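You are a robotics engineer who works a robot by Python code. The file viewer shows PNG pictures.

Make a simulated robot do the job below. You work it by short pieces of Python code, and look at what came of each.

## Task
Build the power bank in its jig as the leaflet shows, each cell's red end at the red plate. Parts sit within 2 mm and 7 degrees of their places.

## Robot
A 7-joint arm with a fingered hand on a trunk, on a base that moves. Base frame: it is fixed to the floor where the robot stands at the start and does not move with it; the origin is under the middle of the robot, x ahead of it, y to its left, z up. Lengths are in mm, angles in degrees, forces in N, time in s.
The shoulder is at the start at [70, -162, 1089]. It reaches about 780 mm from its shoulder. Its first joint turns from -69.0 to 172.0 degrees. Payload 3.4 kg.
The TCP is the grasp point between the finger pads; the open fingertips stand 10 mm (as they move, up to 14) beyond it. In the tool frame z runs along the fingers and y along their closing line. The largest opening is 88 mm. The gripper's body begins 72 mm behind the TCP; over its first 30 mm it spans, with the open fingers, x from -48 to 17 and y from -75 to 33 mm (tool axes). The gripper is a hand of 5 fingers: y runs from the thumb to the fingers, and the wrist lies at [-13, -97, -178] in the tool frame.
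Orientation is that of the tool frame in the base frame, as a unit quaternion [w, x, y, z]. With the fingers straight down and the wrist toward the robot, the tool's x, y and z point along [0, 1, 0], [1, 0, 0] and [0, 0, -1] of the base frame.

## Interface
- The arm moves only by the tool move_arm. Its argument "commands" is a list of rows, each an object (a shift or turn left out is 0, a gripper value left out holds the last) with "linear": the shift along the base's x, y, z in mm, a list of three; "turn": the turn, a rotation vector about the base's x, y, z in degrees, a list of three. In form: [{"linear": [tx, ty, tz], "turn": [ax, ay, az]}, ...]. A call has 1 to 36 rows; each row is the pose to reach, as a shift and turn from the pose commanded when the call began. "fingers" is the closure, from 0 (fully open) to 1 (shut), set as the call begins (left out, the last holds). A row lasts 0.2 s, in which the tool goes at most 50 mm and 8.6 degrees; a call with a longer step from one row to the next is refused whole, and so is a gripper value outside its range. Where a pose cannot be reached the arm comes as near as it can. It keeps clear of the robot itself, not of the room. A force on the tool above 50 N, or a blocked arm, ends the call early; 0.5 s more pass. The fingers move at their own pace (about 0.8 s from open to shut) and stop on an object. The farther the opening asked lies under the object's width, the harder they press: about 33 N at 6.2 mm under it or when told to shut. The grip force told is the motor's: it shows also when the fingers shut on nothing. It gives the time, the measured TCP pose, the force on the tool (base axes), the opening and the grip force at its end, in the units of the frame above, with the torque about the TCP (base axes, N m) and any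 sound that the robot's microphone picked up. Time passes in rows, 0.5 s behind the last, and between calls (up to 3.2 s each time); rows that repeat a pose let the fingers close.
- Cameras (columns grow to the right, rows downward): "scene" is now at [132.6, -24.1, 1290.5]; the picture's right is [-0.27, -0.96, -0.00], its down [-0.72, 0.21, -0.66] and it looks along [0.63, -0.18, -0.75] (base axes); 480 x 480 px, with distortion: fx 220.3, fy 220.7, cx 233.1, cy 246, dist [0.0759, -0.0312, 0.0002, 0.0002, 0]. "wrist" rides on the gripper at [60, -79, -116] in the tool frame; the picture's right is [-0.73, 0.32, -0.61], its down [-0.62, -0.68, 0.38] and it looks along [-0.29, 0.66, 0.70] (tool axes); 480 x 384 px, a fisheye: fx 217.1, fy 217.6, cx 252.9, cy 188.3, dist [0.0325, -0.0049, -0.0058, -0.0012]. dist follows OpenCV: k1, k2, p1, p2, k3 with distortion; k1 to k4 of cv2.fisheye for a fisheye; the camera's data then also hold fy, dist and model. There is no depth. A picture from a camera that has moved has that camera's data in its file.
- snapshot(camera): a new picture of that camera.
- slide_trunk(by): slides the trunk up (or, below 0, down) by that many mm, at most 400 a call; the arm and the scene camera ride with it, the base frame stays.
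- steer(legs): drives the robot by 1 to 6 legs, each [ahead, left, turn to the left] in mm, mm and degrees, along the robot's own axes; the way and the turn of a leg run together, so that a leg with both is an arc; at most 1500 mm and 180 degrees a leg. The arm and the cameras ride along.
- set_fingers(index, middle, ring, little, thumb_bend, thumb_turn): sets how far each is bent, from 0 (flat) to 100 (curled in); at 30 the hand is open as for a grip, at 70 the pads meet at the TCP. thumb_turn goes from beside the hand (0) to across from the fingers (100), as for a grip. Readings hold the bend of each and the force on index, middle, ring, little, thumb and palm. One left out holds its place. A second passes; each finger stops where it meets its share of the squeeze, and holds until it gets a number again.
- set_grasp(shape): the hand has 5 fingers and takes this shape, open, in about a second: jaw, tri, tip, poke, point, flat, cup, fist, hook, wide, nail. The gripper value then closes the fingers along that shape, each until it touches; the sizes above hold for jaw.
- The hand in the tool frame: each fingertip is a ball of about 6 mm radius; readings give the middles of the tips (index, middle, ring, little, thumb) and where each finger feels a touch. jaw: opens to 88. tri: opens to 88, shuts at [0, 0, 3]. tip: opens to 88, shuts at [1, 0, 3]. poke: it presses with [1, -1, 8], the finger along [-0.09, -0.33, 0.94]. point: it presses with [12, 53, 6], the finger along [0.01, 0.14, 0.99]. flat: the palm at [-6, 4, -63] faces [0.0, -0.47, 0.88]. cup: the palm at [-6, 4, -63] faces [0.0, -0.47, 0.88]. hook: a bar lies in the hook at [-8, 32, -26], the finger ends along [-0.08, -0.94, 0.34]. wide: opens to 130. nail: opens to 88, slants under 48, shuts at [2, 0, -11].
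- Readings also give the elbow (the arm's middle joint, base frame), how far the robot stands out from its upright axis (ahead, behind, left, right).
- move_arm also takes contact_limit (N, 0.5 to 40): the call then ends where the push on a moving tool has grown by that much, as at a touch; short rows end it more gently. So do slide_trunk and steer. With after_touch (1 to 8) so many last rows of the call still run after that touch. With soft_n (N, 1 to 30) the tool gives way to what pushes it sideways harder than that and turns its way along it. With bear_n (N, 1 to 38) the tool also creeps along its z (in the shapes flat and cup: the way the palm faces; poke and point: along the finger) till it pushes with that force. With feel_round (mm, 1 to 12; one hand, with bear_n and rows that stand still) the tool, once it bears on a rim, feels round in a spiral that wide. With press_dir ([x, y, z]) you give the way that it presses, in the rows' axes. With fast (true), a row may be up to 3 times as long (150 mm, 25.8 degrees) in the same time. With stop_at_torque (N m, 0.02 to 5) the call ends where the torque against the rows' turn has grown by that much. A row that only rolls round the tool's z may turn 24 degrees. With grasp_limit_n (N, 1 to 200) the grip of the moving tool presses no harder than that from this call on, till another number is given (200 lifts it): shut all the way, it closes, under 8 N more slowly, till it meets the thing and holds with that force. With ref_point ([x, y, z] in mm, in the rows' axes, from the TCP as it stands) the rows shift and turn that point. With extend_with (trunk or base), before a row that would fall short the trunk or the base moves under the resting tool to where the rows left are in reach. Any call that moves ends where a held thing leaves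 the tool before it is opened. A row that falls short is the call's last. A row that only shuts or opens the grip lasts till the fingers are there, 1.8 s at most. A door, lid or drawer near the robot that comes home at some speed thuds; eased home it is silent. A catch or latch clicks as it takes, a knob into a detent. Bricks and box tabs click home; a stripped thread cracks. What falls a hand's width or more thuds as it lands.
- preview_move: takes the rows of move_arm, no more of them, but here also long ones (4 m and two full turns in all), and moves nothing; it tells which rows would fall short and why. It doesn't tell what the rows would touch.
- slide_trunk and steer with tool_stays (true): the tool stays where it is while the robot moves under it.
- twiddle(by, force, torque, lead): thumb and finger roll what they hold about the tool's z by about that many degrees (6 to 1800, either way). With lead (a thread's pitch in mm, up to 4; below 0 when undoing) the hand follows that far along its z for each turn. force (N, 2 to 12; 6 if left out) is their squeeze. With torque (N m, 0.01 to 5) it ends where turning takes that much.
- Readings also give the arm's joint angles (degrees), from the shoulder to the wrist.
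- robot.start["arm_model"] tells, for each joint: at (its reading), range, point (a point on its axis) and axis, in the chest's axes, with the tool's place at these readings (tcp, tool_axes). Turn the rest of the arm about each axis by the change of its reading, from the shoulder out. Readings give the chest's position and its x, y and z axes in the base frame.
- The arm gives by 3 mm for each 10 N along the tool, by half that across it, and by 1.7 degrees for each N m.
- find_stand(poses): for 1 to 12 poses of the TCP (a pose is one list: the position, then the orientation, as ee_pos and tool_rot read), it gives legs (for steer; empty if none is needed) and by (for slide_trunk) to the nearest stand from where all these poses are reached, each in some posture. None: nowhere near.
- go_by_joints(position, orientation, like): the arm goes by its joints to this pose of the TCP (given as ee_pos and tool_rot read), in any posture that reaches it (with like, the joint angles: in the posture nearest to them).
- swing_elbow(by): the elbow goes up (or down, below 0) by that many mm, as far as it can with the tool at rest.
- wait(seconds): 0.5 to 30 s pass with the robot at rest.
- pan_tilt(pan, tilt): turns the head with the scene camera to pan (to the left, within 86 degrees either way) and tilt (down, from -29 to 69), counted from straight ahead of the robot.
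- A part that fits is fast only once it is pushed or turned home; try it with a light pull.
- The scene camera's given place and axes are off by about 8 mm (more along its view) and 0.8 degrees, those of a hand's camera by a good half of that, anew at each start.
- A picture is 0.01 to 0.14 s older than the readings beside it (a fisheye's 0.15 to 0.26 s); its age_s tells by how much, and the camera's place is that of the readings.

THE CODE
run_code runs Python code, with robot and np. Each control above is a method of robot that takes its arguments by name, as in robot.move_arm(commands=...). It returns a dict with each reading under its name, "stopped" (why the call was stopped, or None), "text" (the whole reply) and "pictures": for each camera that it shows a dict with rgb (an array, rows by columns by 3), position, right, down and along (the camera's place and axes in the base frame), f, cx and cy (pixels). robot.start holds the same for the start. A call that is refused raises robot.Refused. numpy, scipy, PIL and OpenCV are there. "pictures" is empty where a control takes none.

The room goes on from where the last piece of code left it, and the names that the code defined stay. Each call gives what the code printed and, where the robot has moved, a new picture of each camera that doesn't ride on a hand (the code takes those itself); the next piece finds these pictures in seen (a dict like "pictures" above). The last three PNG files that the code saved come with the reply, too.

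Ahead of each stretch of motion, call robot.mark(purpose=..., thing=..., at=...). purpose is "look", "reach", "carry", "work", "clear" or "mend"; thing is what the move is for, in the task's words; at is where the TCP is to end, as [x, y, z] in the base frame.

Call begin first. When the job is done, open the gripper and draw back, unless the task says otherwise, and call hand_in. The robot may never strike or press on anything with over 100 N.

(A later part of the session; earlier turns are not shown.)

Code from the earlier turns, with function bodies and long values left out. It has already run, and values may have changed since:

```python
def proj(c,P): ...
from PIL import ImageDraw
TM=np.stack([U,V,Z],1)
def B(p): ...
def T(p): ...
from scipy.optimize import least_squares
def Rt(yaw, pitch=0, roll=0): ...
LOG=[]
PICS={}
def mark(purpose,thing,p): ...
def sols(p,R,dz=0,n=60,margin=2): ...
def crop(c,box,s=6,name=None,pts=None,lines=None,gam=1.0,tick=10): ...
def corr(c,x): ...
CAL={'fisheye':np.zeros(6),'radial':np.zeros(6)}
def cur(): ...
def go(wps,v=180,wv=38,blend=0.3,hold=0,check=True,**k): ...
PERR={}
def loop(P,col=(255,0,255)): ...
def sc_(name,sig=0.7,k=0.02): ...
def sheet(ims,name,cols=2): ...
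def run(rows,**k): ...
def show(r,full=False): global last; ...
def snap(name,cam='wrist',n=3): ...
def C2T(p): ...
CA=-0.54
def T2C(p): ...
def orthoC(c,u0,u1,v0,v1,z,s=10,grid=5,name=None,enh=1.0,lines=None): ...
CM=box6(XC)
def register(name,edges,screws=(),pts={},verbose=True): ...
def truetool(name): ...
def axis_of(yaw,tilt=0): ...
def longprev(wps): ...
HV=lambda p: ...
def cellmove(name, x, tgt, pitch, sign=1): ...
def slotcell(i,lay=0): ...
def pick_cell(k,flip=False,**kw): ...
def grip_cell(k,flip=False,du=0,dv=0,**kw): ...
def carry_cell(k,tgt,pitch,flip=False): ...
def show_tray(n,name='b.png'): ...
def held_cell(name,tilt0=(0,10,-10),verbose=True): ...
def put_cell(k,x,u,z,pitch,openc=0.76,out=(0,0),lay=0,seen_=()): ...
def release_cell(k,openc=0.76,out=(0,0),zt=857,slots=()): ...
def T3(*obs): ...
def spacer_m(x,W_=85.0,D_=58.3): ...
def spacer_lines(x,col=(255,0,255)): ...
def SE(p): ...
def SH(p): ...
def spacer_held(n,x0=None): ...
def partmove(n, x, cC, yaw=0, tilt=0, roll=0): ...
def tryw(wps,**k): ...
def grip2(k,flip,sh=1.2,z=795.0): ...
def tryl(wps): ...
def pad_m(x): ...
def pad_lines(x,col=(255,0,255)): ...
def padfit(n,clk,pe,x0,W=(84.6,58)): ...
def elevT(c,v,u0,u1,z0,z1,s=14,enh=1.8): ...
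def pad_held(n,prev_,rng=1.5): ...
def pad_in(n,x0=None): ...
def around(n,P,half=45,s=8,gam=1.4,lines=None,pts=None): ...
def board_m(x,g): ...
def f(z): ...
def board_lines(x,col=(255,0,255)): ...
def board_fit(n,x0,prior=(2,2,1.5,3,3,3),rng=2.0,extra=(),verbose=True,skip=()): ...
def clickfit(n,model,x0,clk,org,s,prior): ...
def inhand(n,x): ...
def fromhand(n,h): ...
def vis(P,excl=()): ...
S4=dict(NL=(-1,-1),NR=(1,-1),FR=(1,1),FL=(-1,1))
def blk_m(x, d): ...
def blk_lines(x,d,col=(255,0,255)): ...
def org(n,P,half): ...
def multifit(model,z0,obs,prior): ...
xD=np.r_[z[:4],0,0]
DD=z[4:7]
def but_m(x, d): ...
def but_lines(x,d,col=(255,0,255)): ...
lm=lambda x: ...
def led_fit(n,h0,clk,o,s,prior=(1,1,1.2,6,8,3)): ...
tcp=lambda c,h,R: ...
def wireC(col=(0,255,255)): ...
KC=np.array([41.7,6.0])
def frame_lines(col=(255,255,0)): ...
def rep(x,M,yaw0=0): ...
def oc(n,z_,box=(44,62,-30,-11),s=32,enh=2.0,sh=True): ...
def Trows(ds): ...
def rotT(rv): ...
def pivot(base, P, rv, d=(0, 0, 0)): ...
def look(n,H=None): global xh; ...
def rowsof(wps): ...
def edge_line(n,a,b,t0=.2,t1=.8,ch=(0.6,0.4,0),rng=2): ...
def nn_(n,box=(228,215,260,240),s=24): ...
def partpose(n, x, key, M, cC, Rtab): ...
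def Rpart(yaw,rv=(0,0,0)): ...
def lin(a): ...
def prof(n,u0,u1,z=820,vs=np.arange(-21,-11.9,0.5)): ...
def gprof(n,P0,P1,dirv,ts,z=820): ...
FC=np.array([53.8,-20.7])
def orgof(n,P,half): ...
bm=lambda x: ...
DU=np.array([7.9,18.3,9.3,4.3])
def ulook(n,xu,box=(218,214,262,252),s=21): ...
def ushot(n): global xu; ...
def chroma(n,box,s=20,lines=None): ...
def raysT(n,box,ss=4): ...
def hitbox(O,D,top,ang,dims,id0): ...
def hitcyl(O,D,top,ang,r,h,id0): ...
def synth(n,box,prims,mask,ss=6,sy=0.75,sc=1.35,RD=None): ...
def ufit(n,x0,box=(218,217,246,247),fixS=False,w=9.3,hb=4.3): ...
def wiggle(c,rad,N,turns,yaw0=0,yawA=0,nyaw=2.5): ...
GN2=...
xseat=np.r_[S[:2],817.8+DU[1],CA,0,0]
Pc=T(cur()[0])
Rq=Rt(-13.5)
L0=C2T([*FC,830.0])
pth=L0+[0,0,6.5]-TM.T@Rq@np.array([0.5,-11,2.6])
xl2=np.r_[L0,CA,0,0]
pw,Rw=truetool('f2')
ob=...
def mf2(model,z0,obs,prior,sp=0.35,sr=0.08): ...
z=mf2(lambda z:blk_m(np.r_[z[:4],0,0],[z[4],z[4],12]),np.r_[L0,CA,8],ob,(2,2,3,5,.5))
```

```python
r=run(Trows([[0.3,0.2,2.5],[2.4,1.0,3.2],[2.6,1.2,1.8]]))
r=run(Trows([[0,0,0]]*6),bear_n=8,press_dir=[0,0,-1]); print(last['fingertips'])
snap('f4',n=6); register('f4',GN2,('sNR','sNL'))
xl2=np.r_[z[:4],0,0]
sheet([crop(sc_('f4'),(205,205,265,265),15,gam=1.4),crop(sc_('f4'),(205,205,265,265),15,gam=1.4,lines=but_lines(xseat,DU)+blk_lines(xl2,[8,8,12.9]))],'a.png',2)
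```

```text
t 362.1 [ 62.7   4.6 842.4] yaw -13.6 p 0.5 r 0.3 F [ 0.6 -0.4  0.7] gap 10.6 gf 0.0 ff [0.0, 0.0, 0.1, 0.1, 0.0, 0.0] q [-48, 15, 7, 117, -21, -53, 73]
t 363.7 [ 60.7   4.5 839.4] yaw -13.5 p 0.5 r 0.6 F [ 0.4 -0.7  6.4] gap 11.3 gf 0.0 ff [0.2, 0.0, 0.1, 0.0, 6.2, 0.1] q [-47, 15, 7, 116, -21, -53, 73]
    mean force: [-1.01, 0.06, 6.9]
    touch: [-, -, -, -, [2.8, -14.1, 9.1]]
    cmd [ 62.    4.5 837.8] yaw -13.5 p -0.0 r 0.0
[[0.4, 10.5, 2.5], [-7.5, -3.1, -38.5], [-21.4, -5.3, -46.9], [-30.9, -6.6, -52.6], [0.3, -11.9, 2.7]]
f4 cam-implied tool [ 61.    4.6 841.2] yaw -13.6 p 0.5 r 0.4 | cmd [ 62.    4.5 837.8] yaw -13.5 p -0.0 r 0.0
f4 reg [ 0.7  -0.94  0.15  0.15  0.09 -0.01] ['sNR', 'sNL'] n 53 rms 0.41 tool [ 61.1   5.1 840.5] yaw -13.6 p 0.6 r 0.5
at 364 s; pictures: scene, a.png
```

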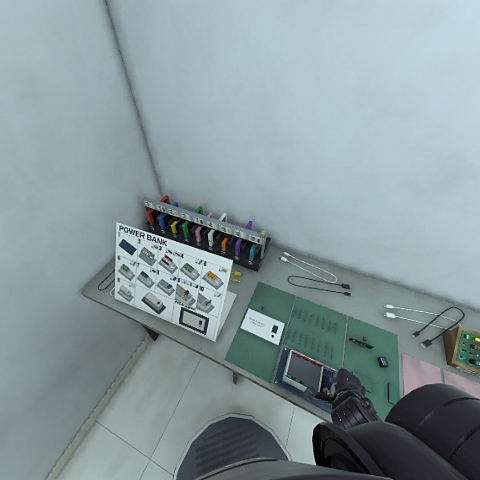

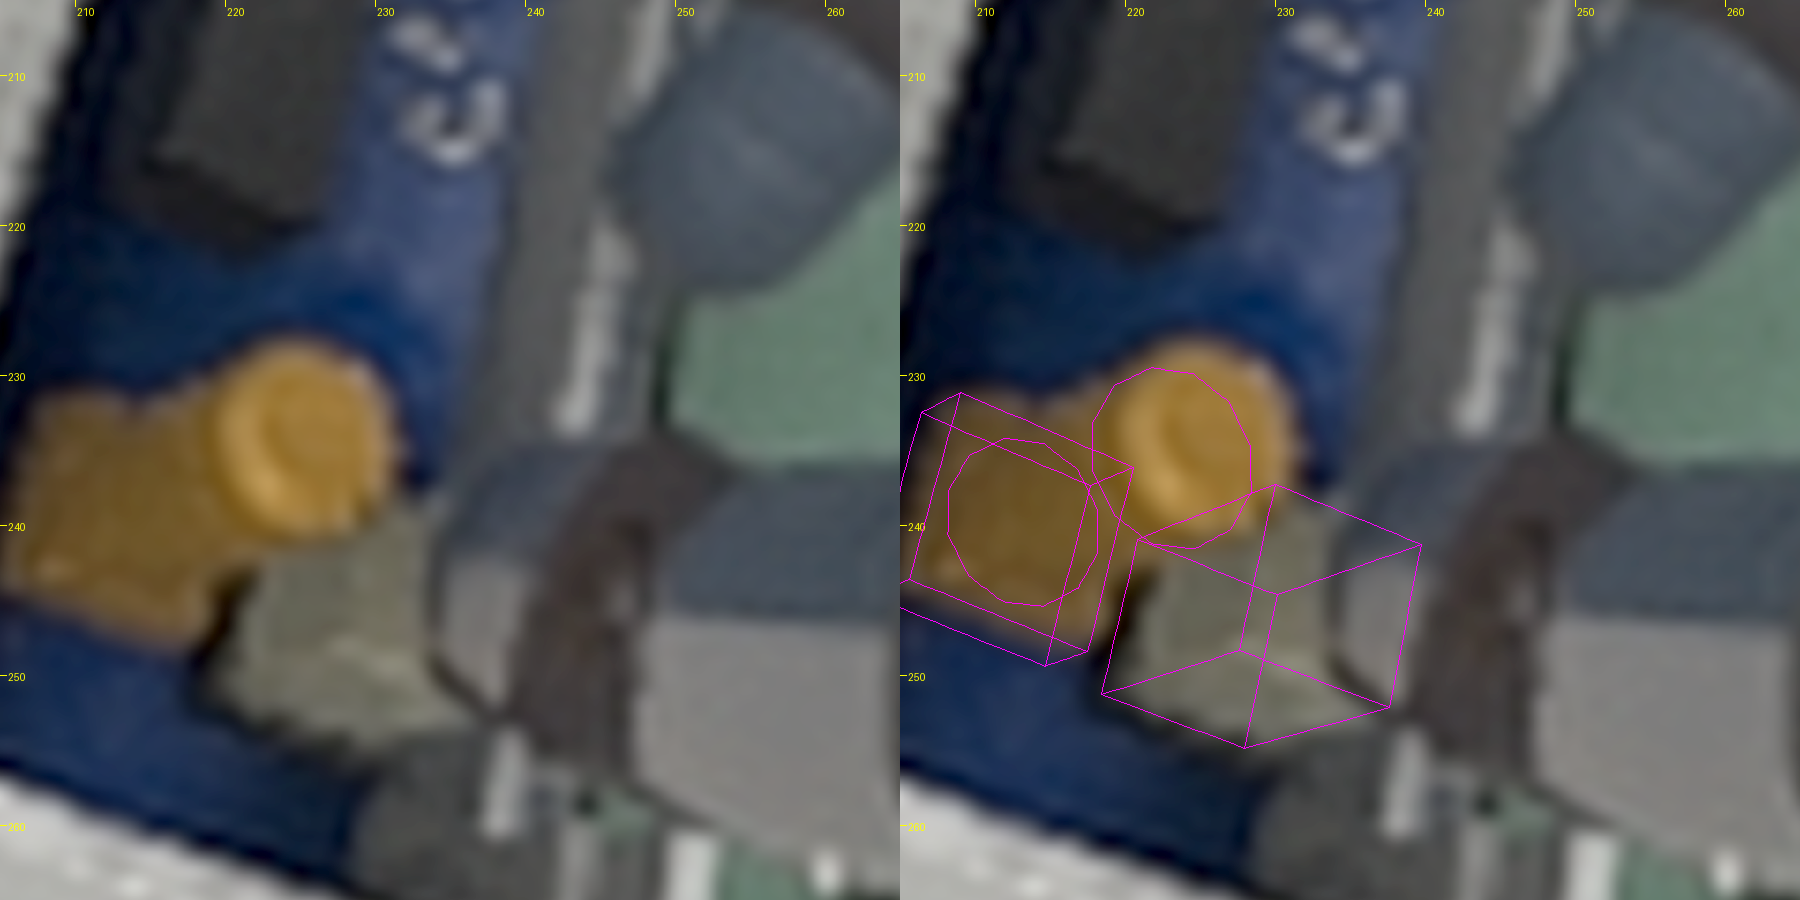

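```python
r=run(Trows([[0,0,0]]*6),bear_n=14,press_dir=[0,0,-1]); print(last['fingertips'])
for y,p in ((113,0),(113,10),(113,-10),(113,20)):
    for dz in (0,-40,-80): print(y,p,dz,sols([200,153,801],Rt(y,p),dz))
```

```text
t 365.4 [ 60.5   4.6 839.3] yaw -13.5 p 0.5 r 0.6 F [-0.4 -0.6 11.2] gap 11.4 gf 0.0 ff [0.0, 0.0, 0.0, 0.0, 11.3, 0.0] q [-47, 15, 7, 116, -20, -53, 73]
    mean force: [-1.58, 0.35, 13.4]
    touch: [-, -, -, -, [3.8, -14.0, 10.4]]
    cmd [ 62.    4.5 835.8] yaw -13.5 p -0.0 r 0.0
[[0.4, 10.5, 2.5], [-7.5, -3.1, -38.5], [-21.4, -5.3, -46.9], [-30.9, -6.6, -52.6], [0.3, -11.9, 2.7]]
113 0 0 none 23
113 0 -40 none 6
113 0 -80 [[46, 68, -145, 39, 27, 71, 17], [46, 69, -143, 39, -154, -71, -163], [35, 72, -119, 39, 9, 70, 23], [20, 73, -88, 39, -8, 70, 29], [9, 72, -68, 39, 161, -70, -147], [6, 72, -63, 39, -22, 71, 34], [-5, 69, -37, 39, -39, 74, 39], [-6, 68, -31, 39, 137, -75, -140], [-10, 64, -14, 39, -57, 79, 43]]
113 10 0 none 1
113 10 -40 [[47, 67, -144, 45, 24, 55, 17], [47, 67, -143, 45, -157, -54, -162], [34, 70, -116, 45, 3, 53, 26], [18, 71, -86, 45, -16, 54, 34], [16, 71, -83, 45, 162, -54, -145], [6, 70, -64, 45, -30, 56, 39], [-6, 67, -36, 45, 132, -60, -134], [-9, 65, -28, 45, -55, 62, 47], [-13, 60, -10, 45, 110, -67, -129], [-13, 55, 2, 45, -82, 72, 52]]
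113 10 -80 [[62, 76, -145, 58, 7, 49, 24], [45, 80, -119, 58, -6, 49, 31], [26, 81, -94, 58, -16, 50, 36], [22, 81, -88, 58, 162, -50, -142], [1, 80, -60, 58, -28, 52, 43], [-11, 78, -43, 58, 144, -54, -134], [-20, 74, -26, 58, -46, 57, 51], [-26, 67, -5, 58, 117, -64, -124], [-26, 66, -3, 58, -65, 65, 57], [-23, 55, 17, 58, -88, 78, 60], [62, 44, 145, 58, 88, 78, -4]]
113 -10 0 none 45
113 -10 -40 none 28
113 -10 -80 none 17
113 20 0 [[45, 62, -144, 47, 24, 40, 19], [44, 62, -141, 47, -159, -40, -160], [32, 66, -113, 47, -4, 38, 32], [20, 67, -90, 47, 156, -40, -139], [20, 67, -90, 47, -24, 40, 41], [9, 66, -67, 47, -40, 43, 48], [2, 65, -53, 47, 129, -45, -128], [-1, 64, -45, 47, -57, 47, 53], [-9, 58, -20, 47, -77, 55, 58], [-9, 57, -20, 47, 102, -55, -122], [-11, 49, 4, 47, -99, 65, 58], [-11, 47, 8, 47, 77, -67, -122], [-7, 39, 28, 47, -123, 76, 53], [46, 36, 144, 47, 104, 67, 2]]
113 20 -40 [[52, 73, -134, 61, -1, 34, 31], [38, 76, -112, 61, -17, 35, 41], [37, 76, -110, 61, 162, -35, -139], [21, 77, -88, 61, -30, 37, 48], [7, 76, -68, 61, 140, -39, -127], [5, 76, -65, 61, -42, 39, 54], [-14, 71, -33, 61, -61, 46, 62], [-20, 65, -16, 61, 106, -52, -115], [-22, 63, -9, 61, -79, 55, 66], [-22, 55, 7, 61, 85, -65, -113], [-17, 43, 26, 61, -115, 79, 63], [58, 38, 145, 61, 96, 66, -5]]
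113 20 -80 [[70, 81, -144, 71, -17, 33, 42], [69, 82, -142, 71, 162, -33, -137], [51, 84, -120, 71, -27, 34, 49], [36, 84, -103, 71, 148, -35, -128], [23, 84, -87, 71, -36, 36, 54], [11, 84, -74, 71, 141, -37, -124], [1, 84, -62, 71, -42, 38, 58], [-18, 82, -37, 71, -50, 41, 62], [-34, 74, -9, 71, 113, -49, -111], [-35, 69, -1, 71, -75, 54, 71], [-32, 58, 14, 71, 88, -67, -107], [-29, 53, 20, 71, -100, 73, 72], [67, 37, 140, 71, -85, -68, 170], [71, 41, 144, 71, 88, 63, -10]]
at 365 s; pictures: scene
```

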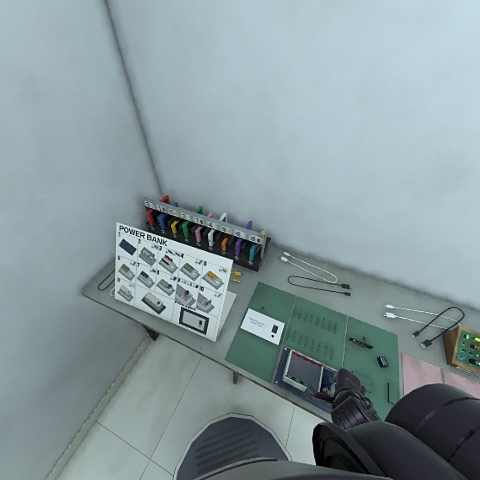

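```python
PL=np.array([-216,206,790.]); cand=[]
for n,c in PICS.items():
    if c.get('model')!='fisheye' or n[0] in 'uf' or (n[0]=='e' and int(n[1:])>2): continue
    d=T(c['position'])-PL; uv=proj(c,B(PL))[0]
    if 30<uv[0]<450 and 10<uv[1]<374: cand.append((np.linalg.norm(d).round(),n,np.degrees(np.arctan2(d[1],d[0])).round(),uv.round()))
cand.sort(key=lambda a:a[0]); print(cand[:30])
sheet([around(a[1],PL,16,12,gam=1.1) for a in cand[:10]],'a.png',5)
sheet([crop(PICS['l2'],(180,10,290,100),12,gam=1.0,tick=20)],'b.png',1)
```

```text
[(np.float64(159.0), 'e2', np.float64(-26.0), array([246., 230.])), (np.float64(174.0), 'e1', np.float64(-26.0), array([232., 234.])), (np.float64(190.0), 'r2', np.float64(-106.0), array([223., 184.])), (np.float64(210.0), 'r1', np.float64(-107.0), array([208., 196.])), (np.float64(296.0), 'gA', np.float64(-33.0), array([333., 176.])), (np.float64(308.0), 'gF', np.float64(-12.0), array([284., 123.])), (np.float64(309.0), 'pA', np.float64(-33.0), array([316., 185.])), (np.float64(316.0), 'c2', np.float64(-95.0), array([262.,  95.])), (np.float64(316.0), 'c3', np.float64(-95.0), array([262.,  95.])), (np.float64(316.0), 'r11', np.float64(-64.0), array([106.,  73.])), (np.float64(316.0), 'r12', np.float64(-64.0), array([106.,  73.])), (np.float64(317.0), 'pF', np.float64(-12.0), array([269., 135.])), (np.float64(328.0), 'r9', np.float64(-63.0), array([115.,  80.])), (np.float64(329.0), 'r10', np.float64(-63.0), array([101.,  92.])), (np.float64(341.0), 'r8', np.float64(-62.0), array([138.,  79.])), (np.float64(343.0), 'r3', np.float64(-59.0), array([143.,  75.])), (np.float64(344.0), 'c1', np.float64(-94.0), array([237., 115.])), (np.float64(348.0), 'c7', np.float64(-60.0), array([167.,  27.])), (np.float64(350.0), 'c5', np.float64(-60.0),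 array([170.,  30.])), (np.float64(350.0), 'r6', np.float64(-62.0), array([139.,  79.])), (np.float64(351.0), 'c6', np.float64(-60.0), array([169.,  30.])), (np.float64(352.0), 'r4', np.float64(-61.0), array([154.,  86.])), (np.float64(353.0), 'c4', np.float64(-60.0), array([163.,  34.])), (np.float64(354.0), 'r7', np.float64(-61.0), array([151.,  83.])), (np.float64(360.0), 'r5', np.float64(-60.0), array([165.,  90.])), (np.float64(360.0), 'a2', np.float64(-26.0), array([335., 145.])), (np.float64(362.0), 'c8', np.float64(-60.0), array([158.,  45.])), (np.float64(371.0), 'gH', np.float64(-10.0), array([304.,  95.])), (np.float64(372.0), 'a1', np.float64(-26.0), array([321., 154.])), (np.float64(381.0), 'pH', np.float64(-10.0), array([291., 105.]))]
at 365 s; pictures: a.png, b.png
```

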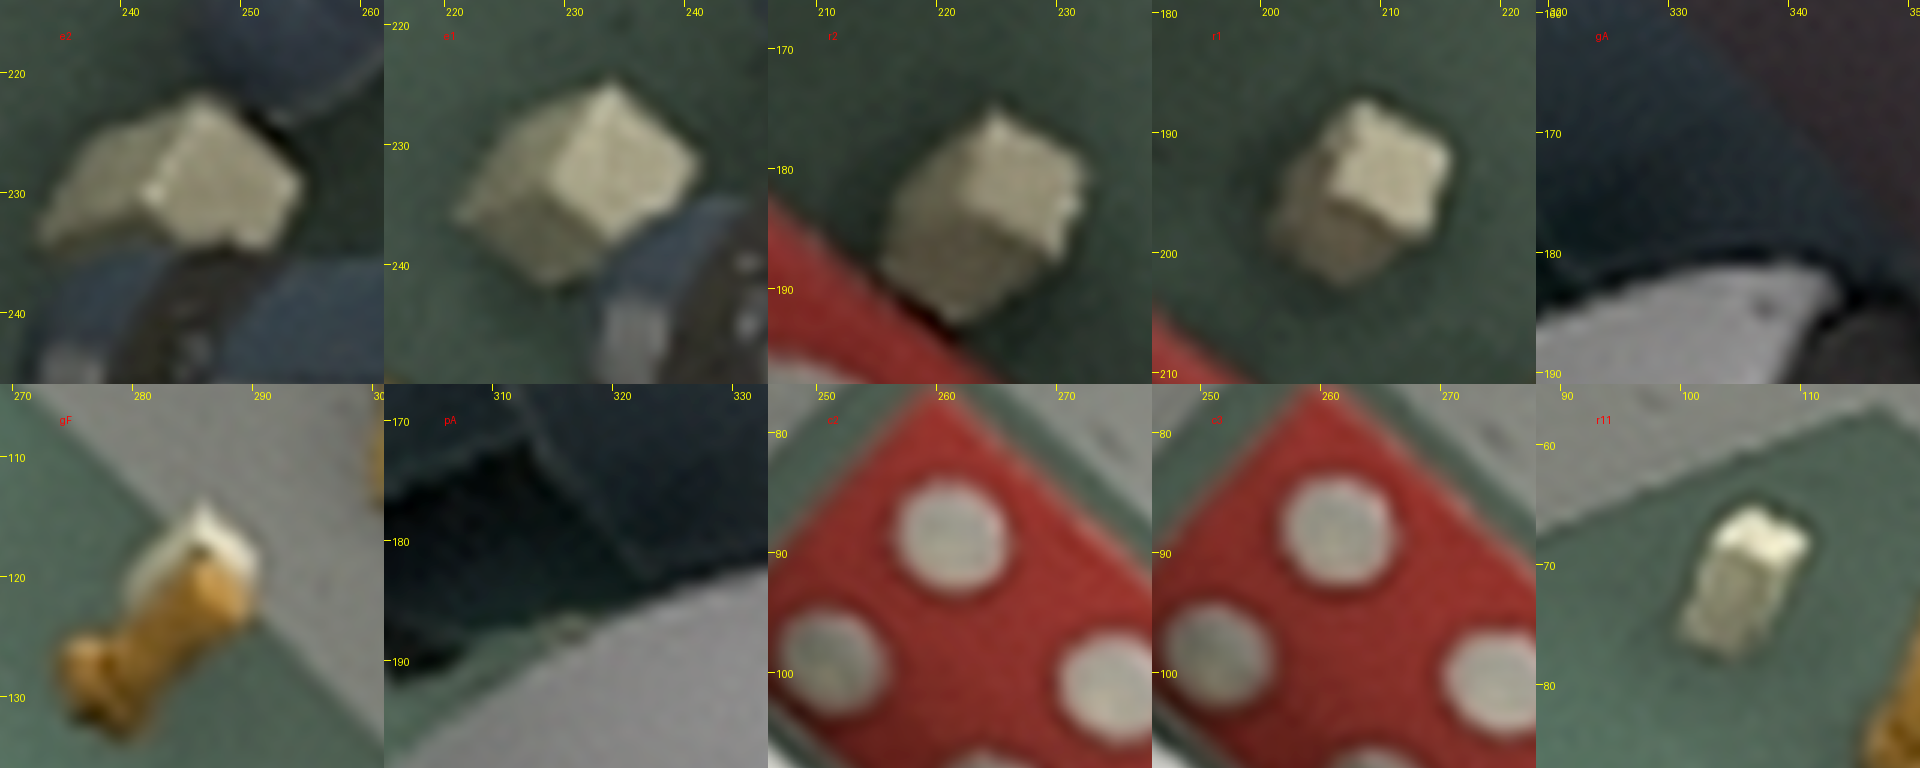

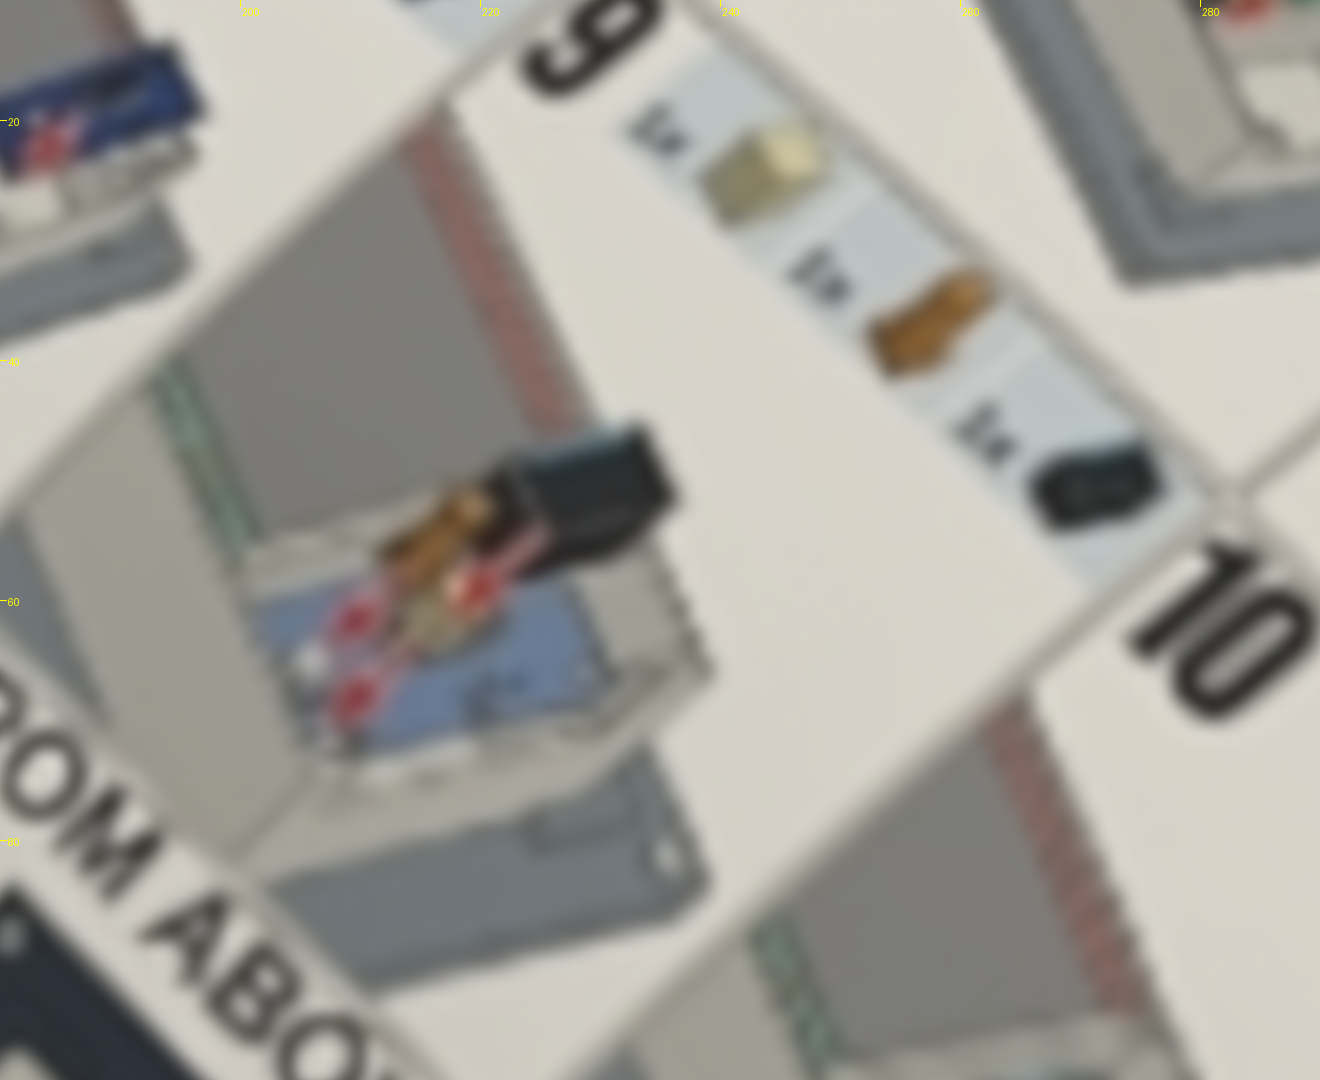

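```python
for p in (10,15,20):
    for dz in (0,90): print('place',p,dz,sols([44,18,845],Rt(269.5,p,0),dz,n=120))
for p in (12,):
    for dz in (0,90): print('pick',p,dz,sols([200,153,801],Rt(293,p,0),dz))
PD=np.array([200.5,153,793.]); cand=[]
for n,c in PICS.items():
    if c.get('model')!='fisheye': continue
    d=T(c['position'])-PD; uv=proj(c,B(PD))[0]
    if 30<uv[0]<450 and 10<uv[1]<374 and not (uv[0]>262 and uv[1]>130): cand.append((np.linalg.norm(d).round(),n,np.degrees(np.arctan2(d[1],d[0])).round()))
cand.sort(key=lambda a:a[0]); print([(int(a),b,int(c)) for a,b,c in cand[:30]])
sheet([around(a[1],PD,22,8.5,gam=1.6) for a in cand[:15]],'a.png',5)
```

```text
place 10 0 [[67, 53, -145, 111, 50, -59, -146], [67, 53, -145, 111, -130, 59, 34], [50, 62, -121, 111, 47, -69, -156], [50, 62, -121, 111, -133, 69, 24], [31, 65, -96, 111, 44, -76, -164], [24, 65, -86, 111, -138, 79, 13], [61, -21, 136, 111, -45, -32, 19], [61, -21, 136, 111, 135, 31, -162]]
place 10 90 [[54, 40, -145, 88, 54, -45, -146], [54, 40, -145, 88, -126, 45, 34], [41, 49, -121, 88, -131, 57, 22], [40, 49, -119, 88, 48, -58, -159], [26, 52, -98, 88, -137, 65, 13], [25, 52, -95, 88, 42, -66, -168], [-4, 46, -50, 88, -152, 79, -7], [-13, -8, 30, 88, 153, 79, -74], [-12, -9, 32, 88, -28, -78, 105], [-1, -21, 55, 88, -41, -67, 88], [44, -20, 127, 88, -57, -28, 45], [49, -16, 135, 88, 125, 22, -145], [54, -11, 145, 88, -47, -15, 19]]
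place 15 0 [[66, 57, -145, 113, 44, -55, -145], [66, 57, -145, 113, -136, 55, 35], [48, 65, -119, 113, 43, -64, -157], [45, 66, -115, 113, -137, 65, 22], [30, 67, -96, 113, 41, -70, -164], [25, 68, -90, 113, -139, 72, 14], [1, 65, -59, 113, -143, 79, 5], [58, -21, 132, 113, -41, -41, 17], [61, -18, 137, 113, 141, 37, -170]]
place 15 90 [[53, 43, -145, 90, 47, -41, -143], [53, 43, -145, 90, -133, 41, 37], [41, 51, -122, 90, 45, -51, -156], [37, 53, -115, 90, -137, 53, 21], [26, 55, -99, 90, 41, -58, -166], [22, 55, -93, 90, -140, 60, 12], [-8, 47, -44, 90, 27, -74, 170], [-10, 46, -42, 90, -154, 74, -11], [-16, -5, 28, 90, -18, -79, 107], [-16, -5, 29, 90, 162, 79, -74], [-5, -18, 51, 90, -31, -71, 88], [41, -21, 122, 90, -47, -36, 39], [49, -14, 136, 90, 136, 28, -157], [53, -10, 144, 90, -39, -23, 11]]
place 20 0 [[66, 61, -145, 114, 39, -50, -145], [66, 61, -145, 114, -141, 50, 35], [46, 68, -118, 114, -141, 59, 23], [42, 69, -112, 114, 39, -60, -159], [22, 70, -88, 114, -142, 65, 14], [15, 70, -80, 114, 38, -67, -168], [-20, 59, -32, 114, -147, 79, -7], [54, -21, 128, 114, -39, -51, 16], [58, -18, 133, 114, 142, 47, -170], [66, -9, 145, 114, -33, -39, -6]]
place 20 90 [[53, 46, -145, 91, 39, -37, -138], [53, 46, -145, 91, -141, 37, 42], [40, 54, -122, 91, -140, 46, 26], [38, 54, -119, 91, 40, -47, -156], [22, 57, -95, 91, -142, 53, 13], [20, 57, -92, 91, 37, -54, -168], [-10, 50, -44, 91, 29, -67, 170], [-13, 47, -39, 91, -153, 68, -13], [-21, 37, -20, 91, 20, -74, 154], [-22, 35, -16, 91, -162, 75, -29], [-24, 19, 3, 91, 7, -79, 132], [-13, -10, 40, 91, -17, -75, 95], [-12, -11, 41, 91, 162, 75, -87], [0, -21, 63, 91, -28, -68, 76], [44, -17, 128, 91, -40, -39, 26], [49, -12, 138, 91, 142, 33, -165]]
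pick 12 0 [[56, 65, -145, 74, -134, 26, -8], [43, 69, -123, 74, 46, -32, 160], [41, 70, -120, 74, -134, 32, -21], [24, 72, -95, 74, -135, 37, -30], [20, 72, -90, 74, 45, -38, 149], [5, 71, -69, 74, -137, 42, -38], [4, 71, -67, 74, 43, -42, 142], [-14, 65, -37, 74, -142, 49, -49], [-14, 65, -36, 74, 38, -49, 131], [-23, 56, -14, 74, 32, -56, 119], [-23, 54, -11, 74, -149, 57, -63], [-23, 40, 11, 74, 19, -64, 99], [-13, 21, 38, 74, 0, -68, 72], [4, 8, 67, 74, 161, 64, -134], [16, 4, 84, 74, -29, -59, 30], [40, 9, 118, 74, -43, -42, 1], [47, 14, 129, 74, 134, 35, 170], [53, 19, 139, 74, -46, -28, -22]]
pick 12 90 [[33, 43, -145, 36, 95, -11, 139], [32, 44, -144, 36, -86, 11, -41], [25, 48, -117, 36, 75, -19, 137], [22, 49, -106, 36, -111, 22, -46], [18, 49, -94, 36, 64, -25, 131], [10, 49, -71, 36, 53, -30, 124], [9, 48, -69, 36, -128, 30, -57], [3, 45, -46, 36, 41, -35, 115], [-3, 39, -16, 36, 25, -40, 103], [-3, 38, -13, 36, -157, 40, -79], [-2, 29, 18, 36, 5, -43, 85], [3, 21, 48, 36, -15, -42, 68], [5, 19, 55, 36, 160, 41, -115], [12, 16, 77, 36, -34, -37, 53], [16, 16, 88, 36, 138, 34, -133], [21, 16, 103, 36, -51, -30, 40], [29, 21, 131, 36, -71, -21, 28]]
[(117, 'pd2', -55), (117, 'pd4', -32), (118, 'pd5', -37), (118, 'pd7', -109), (118, 'pd8', -124), (119, 'pd3', -60), (120, 'pd6', -62), (144, 'pd9', -147), (149, 'pd1', -77), (168, 'b3', -29), (169, 'b2', -29), (181, 'b4', -26), (183, 'k2', -169), (183, 'k3', -169), (185, 'b1', -31), (204, 'k1', -168), (237, 'k4', -169), (267, 'e17', -159), (267, 'e18', -159), (276, 'e10', -158), (276, 'e11', -157), (281, 'e12', -158), (281, 'f1', -159), (282, 'e13', -159), (292, 'e6', -156), (292, 'e9', -156), (293, 'e7', -156), (293, 'e8', -156), (300, 'e5', -156), (331, 'gB', 175)]
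at 365 s; pictures: a.png
```

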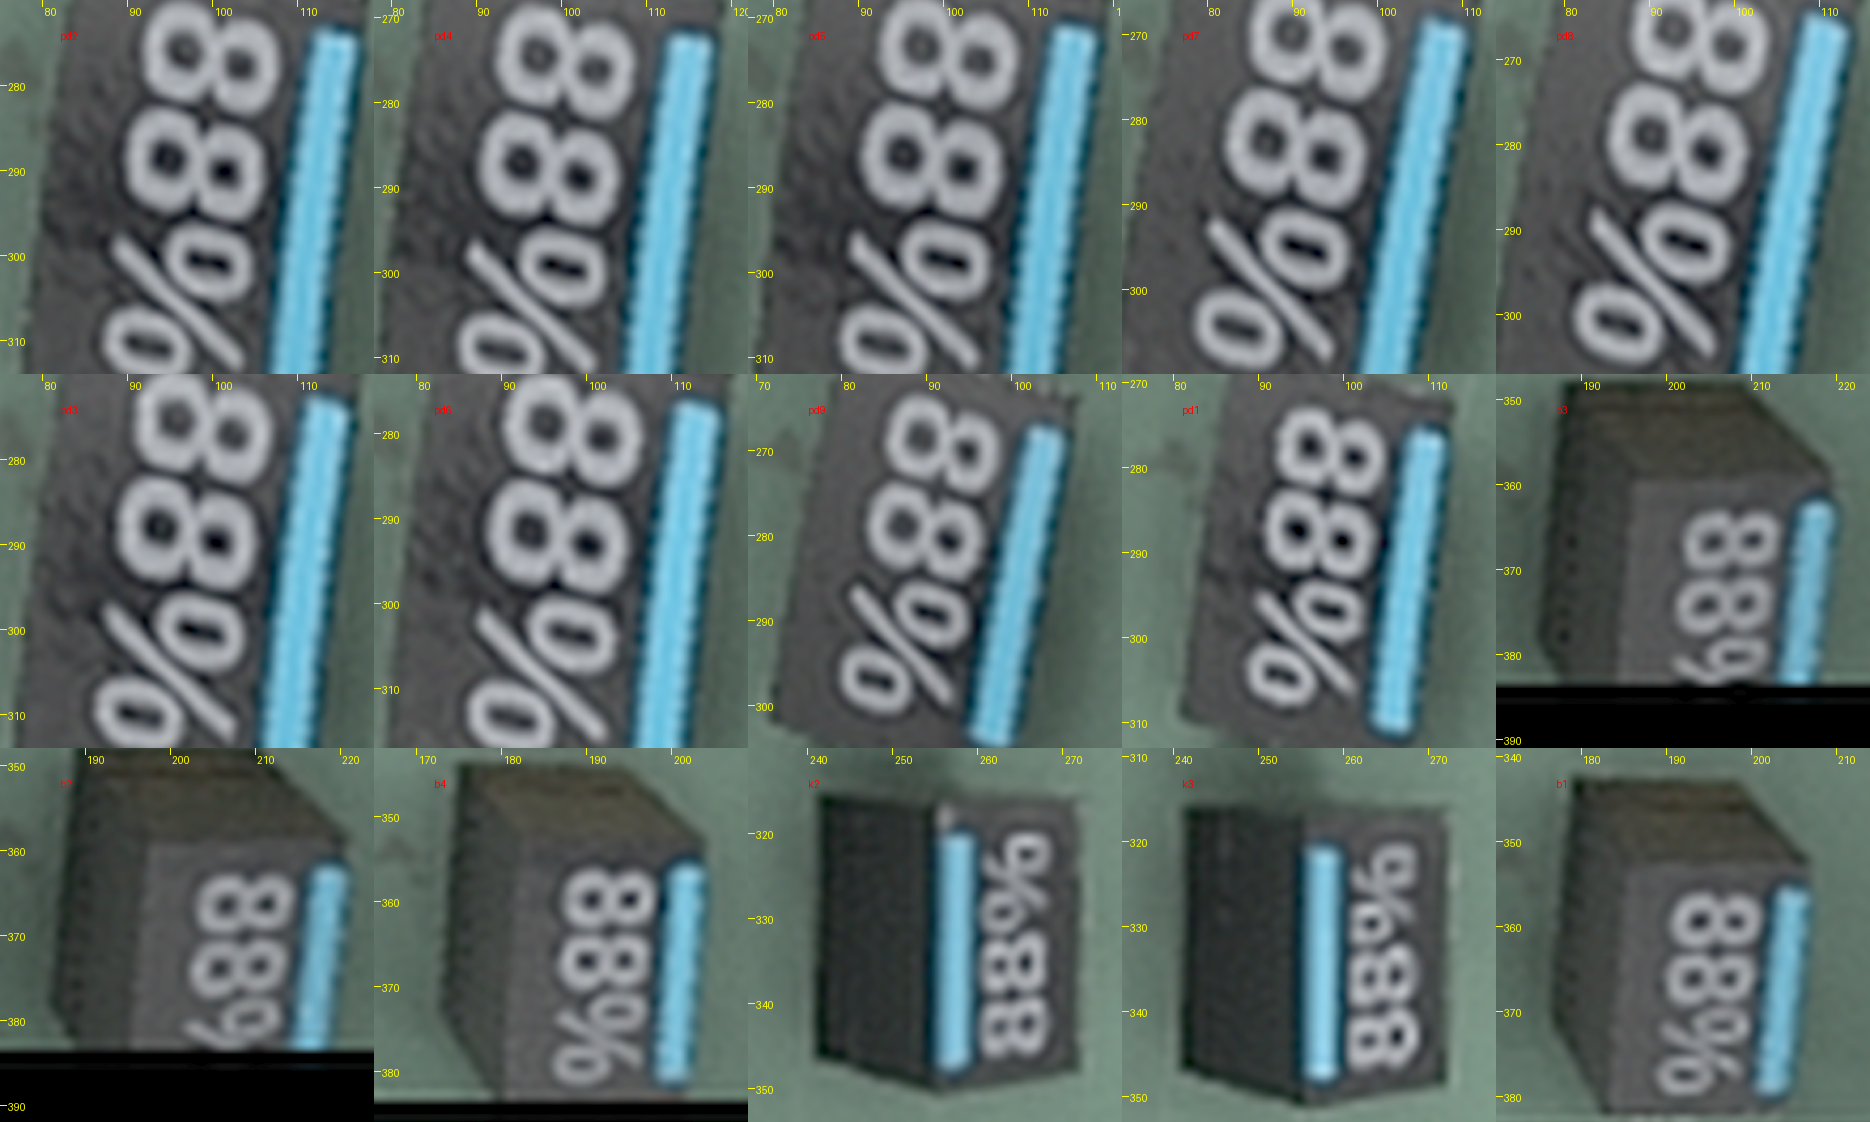

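```python
def kl(kc,d,z=825.4): 
    c=[(kc[0]+a*d[0]/2,kc[1]+b*d[1]/2) for a,b in ((-1,-1),(1,-1),(1,1),(-1,1))]; return [(c[i],c[(i+1)%4],(255,255,0)) for i in range(4)]
ims=[]
for n in ['b9','e5','e18','f1','u4','u6','f2','f4']:
    im=orthoC(sc_(n),32,54,-8,20,825.4,s=21,grid=2,enh=2.2,lines=kl(KC,(8.1,18.3))); ImageDraw.Draw(im).text((60,30),n,fill=(255,0,0)); ims.append(im)
sheet(ims,'a.png',4)
```

```text
at 365 s; pictures: a.png
```

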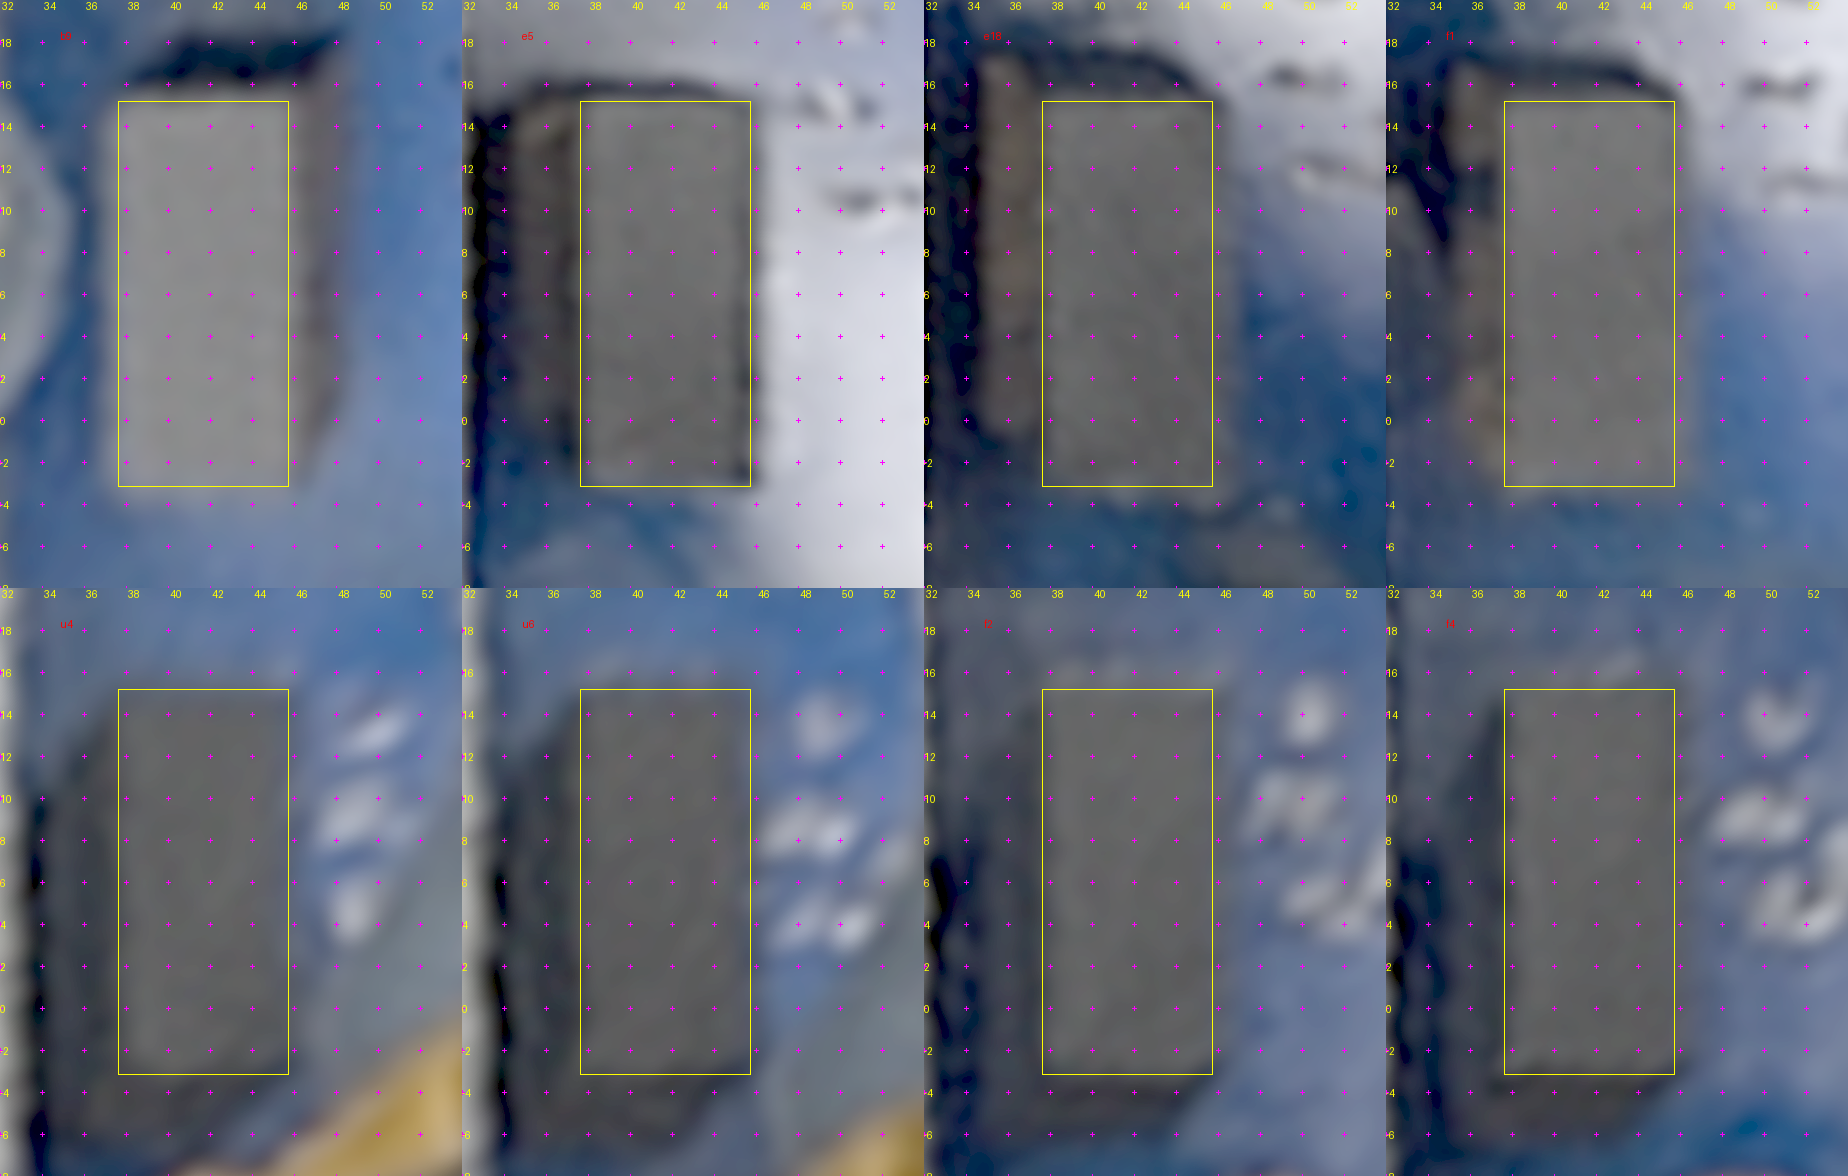

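```python
KC=np.array([41.9,6.2]); KZ=825.8; DK=np.array([8.6,18.6,7.5])
YD=292.9; RD_=Rt(YD,10)
def tcp_for(P,R,t): return np.array(P,float)-TM.T@R@np.array(t,float)
gD=tcp_for(xD[:3]-[0,0,2.3],RD_,[0.6,0,2.6]); print(gD)
w1=[([62,6,858],Rt(-10)),([75,25,885],Rt(45)),([100,55,895],Rt(135))]
w2=[([135,90,890],Rt(200)),([185,138,858],Rt(272,7)),(gD+[0,0,17],RD_)]
print(tryl(w1+w2+[(gD,RD_)]))
print(tryw(w1,wv=42))
print(tryl(w1+w2+[(gD,RD_),(gD+[0,0,60],RD_),([44,20,870],Rt(269.5,10)),([44,20,840],Rt(269.5,10))]))
```

```text
[201.15433106 152.57931036 801.65542773]
would fall short: row 5, 6, 7 (row 5: joint 7 at its end (1 is at the shoulder); short by 50.0 mm and 47.0 degrees; another posture of the arm reaches the last pose; with extend_with the robot looks f
(18, 'every row is in reach')
would fall short: row 5, 6, 7, 8, 9 (row 5: joint 7 at its end (1 is at the shoulder); short by 50.0 mm and 47.0 degrees; another posture of the arm reaches the last pose; with extend_with the robot l
at 365 s; pictures: scene
```

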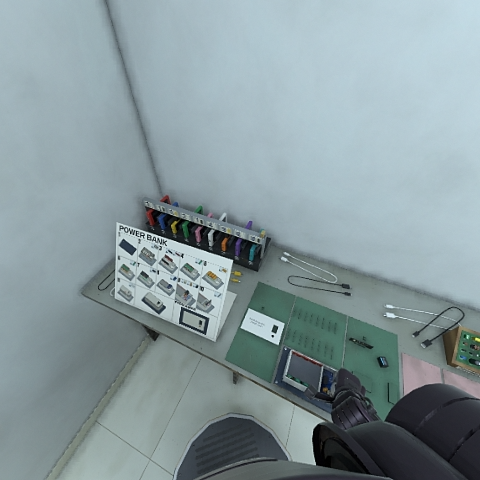

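```python
res=[]
for pm in (0,-10,10):
  for rm in (0,-12,12):
    for far in (0,1):
        w1=[([62,6,858],Rt(-10)),([75-15*(1-far),25,885],Rt(45,pm*.6,rm*.6)),([100 if far else 70,55 if far else 35,895],Rt(135,pm,rm))]
        w2=[([135 if far else 100,90 if far else 60,890],Rt(200,pm*.5+3,rm*.5)),([185,138,858],Rt(272,7)),(gD+[0,0,17],RD_)]
        t=tryl(w1+w2+[(gD,RD_),(gD+[0,0,60],RD_),([44,20,870],Rt(269.5,10)),([44,20,840],Rt(269.5,10))]); print(pm,rm,far,t[:110])
```

```text
0 0 0 every row is in reach
0 0 1 would fall short: row 5, 6, 7, 8, 9 (row 5: joint 7 at its end (1 is at the shoulder); short by 50.0 mm and 48
0 -12 0 every row is in reach
0 -12 1 would fall short: row 5, 6, 7, 8, 9 (row 5: joint 7 at its end (1 is at the shoulder); short by 61.0 mm and 57
0 12 0 every row is in reach
0 12 1 would fall short: row 5, 6, 7, 8, 9 (row 5: joint 7 at its end (1 is at the shoulder); short by 40.0 mm and 40
-10 0 0 every row is in reach
-10 0 1 every row is in reach
-10 -12 0 every row is in reach
-10 -12 1 every row is in reach
-10 12 0 every row is in reach
-10 12 1 every row is in reach
10 0 0 every row is in reach
10 0 1 would fall short: row 5, 6, 7, 8, 9 (row 5: joint 7 at its end (1 is at the shoulder); short by 49.0 mm and 47
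10 -12 0 every row is in reach
10 -12 1 would fall short: row 5, 6, 7, 8, 9 (row 5: joint 7 at its end (1 is at the shoulder); short by 59.0 mm and 55
10 12 0 every row is in reach
10 12 1 would fall short: row 5, 6, 7, 8, 9 (row 5: joint 3, 7 at its end (1 is at the shoulder); short by 34.0 mm and
at 365 s; pictures: scene
```

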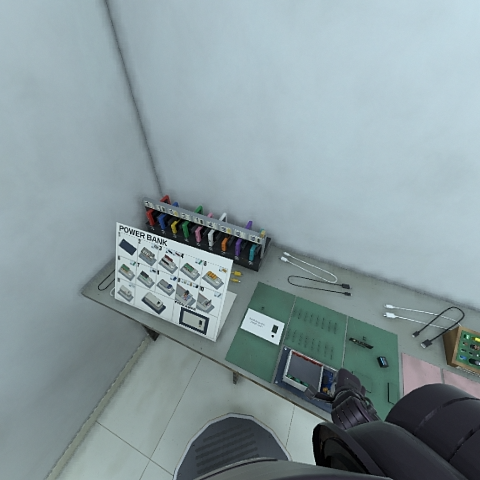

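```python
w1=[([62,6,858],Rt(-10)),([62,22,885],Rt(45,-3)),([72,36,895],Rt(135,-5))]
w2=[([100,60,890],Rt(200,0)),([185,138,858],Rt(272,7)),(gD+[0,0,17],RD_)]
print(tryl(w1+w2+[(gD,RD_),(gD+[0,0,60],RD_),([44,20,870],Rt(269.5,10)),([44,20,840],Rt(269.5,10))]))
mark('reach','display',gD)
r=go(w1,wv=42,fingers=0.72)
print(tryw(w2,wv=42))
r=go(w2,wv=42,hold=1)
snap('v1',n=5)
dm=lambda x:blk_m(x,DD)
sheet([around('v1',xD[:3]-[0,0,6],36,13,gam=1.6),around('v1',xD[:3]-[0,0,6],36,13,gam=1.6,lines=blk_lines(xD,DD))],'a.png',2); print(orgof('v1',xD[:3]-[0,0,6],36))
```

```text
every row is in reach
t 370.5 [ 71.9  36.  895.2] yaw 135.1 p -4.8 r 0.3 F [-0.2  0.  -0.5] gap 25.6 gf 0.0 ff [0.0, 0.0, 0.0, 0.1, 0.1, 0.1] q [-27, 77, -26, 92, -52, 51, 53]
(19, 'every row is in reach')
t 375.2 [201.6 152.8 819.7] yaw -67.0 p 10.3 r 0.2 F [-1.1  0.5 -0.8] gap 25.6 gf 0.1 ff [0.1, 0.0, 0.0, 0.0, 0.0, 0.0] q [11, 75, -77, 81, -140, 44, -30]
v1 cam-implied tool [200.9 152.  819.5] yaw -67.1 p 10.4 r 0.4 | cmd [201.2 152.6 818.7] yaw -67.1 p 10.0 r 0.0
[197 195]
at 375 s; pictures: scene, a.png
```

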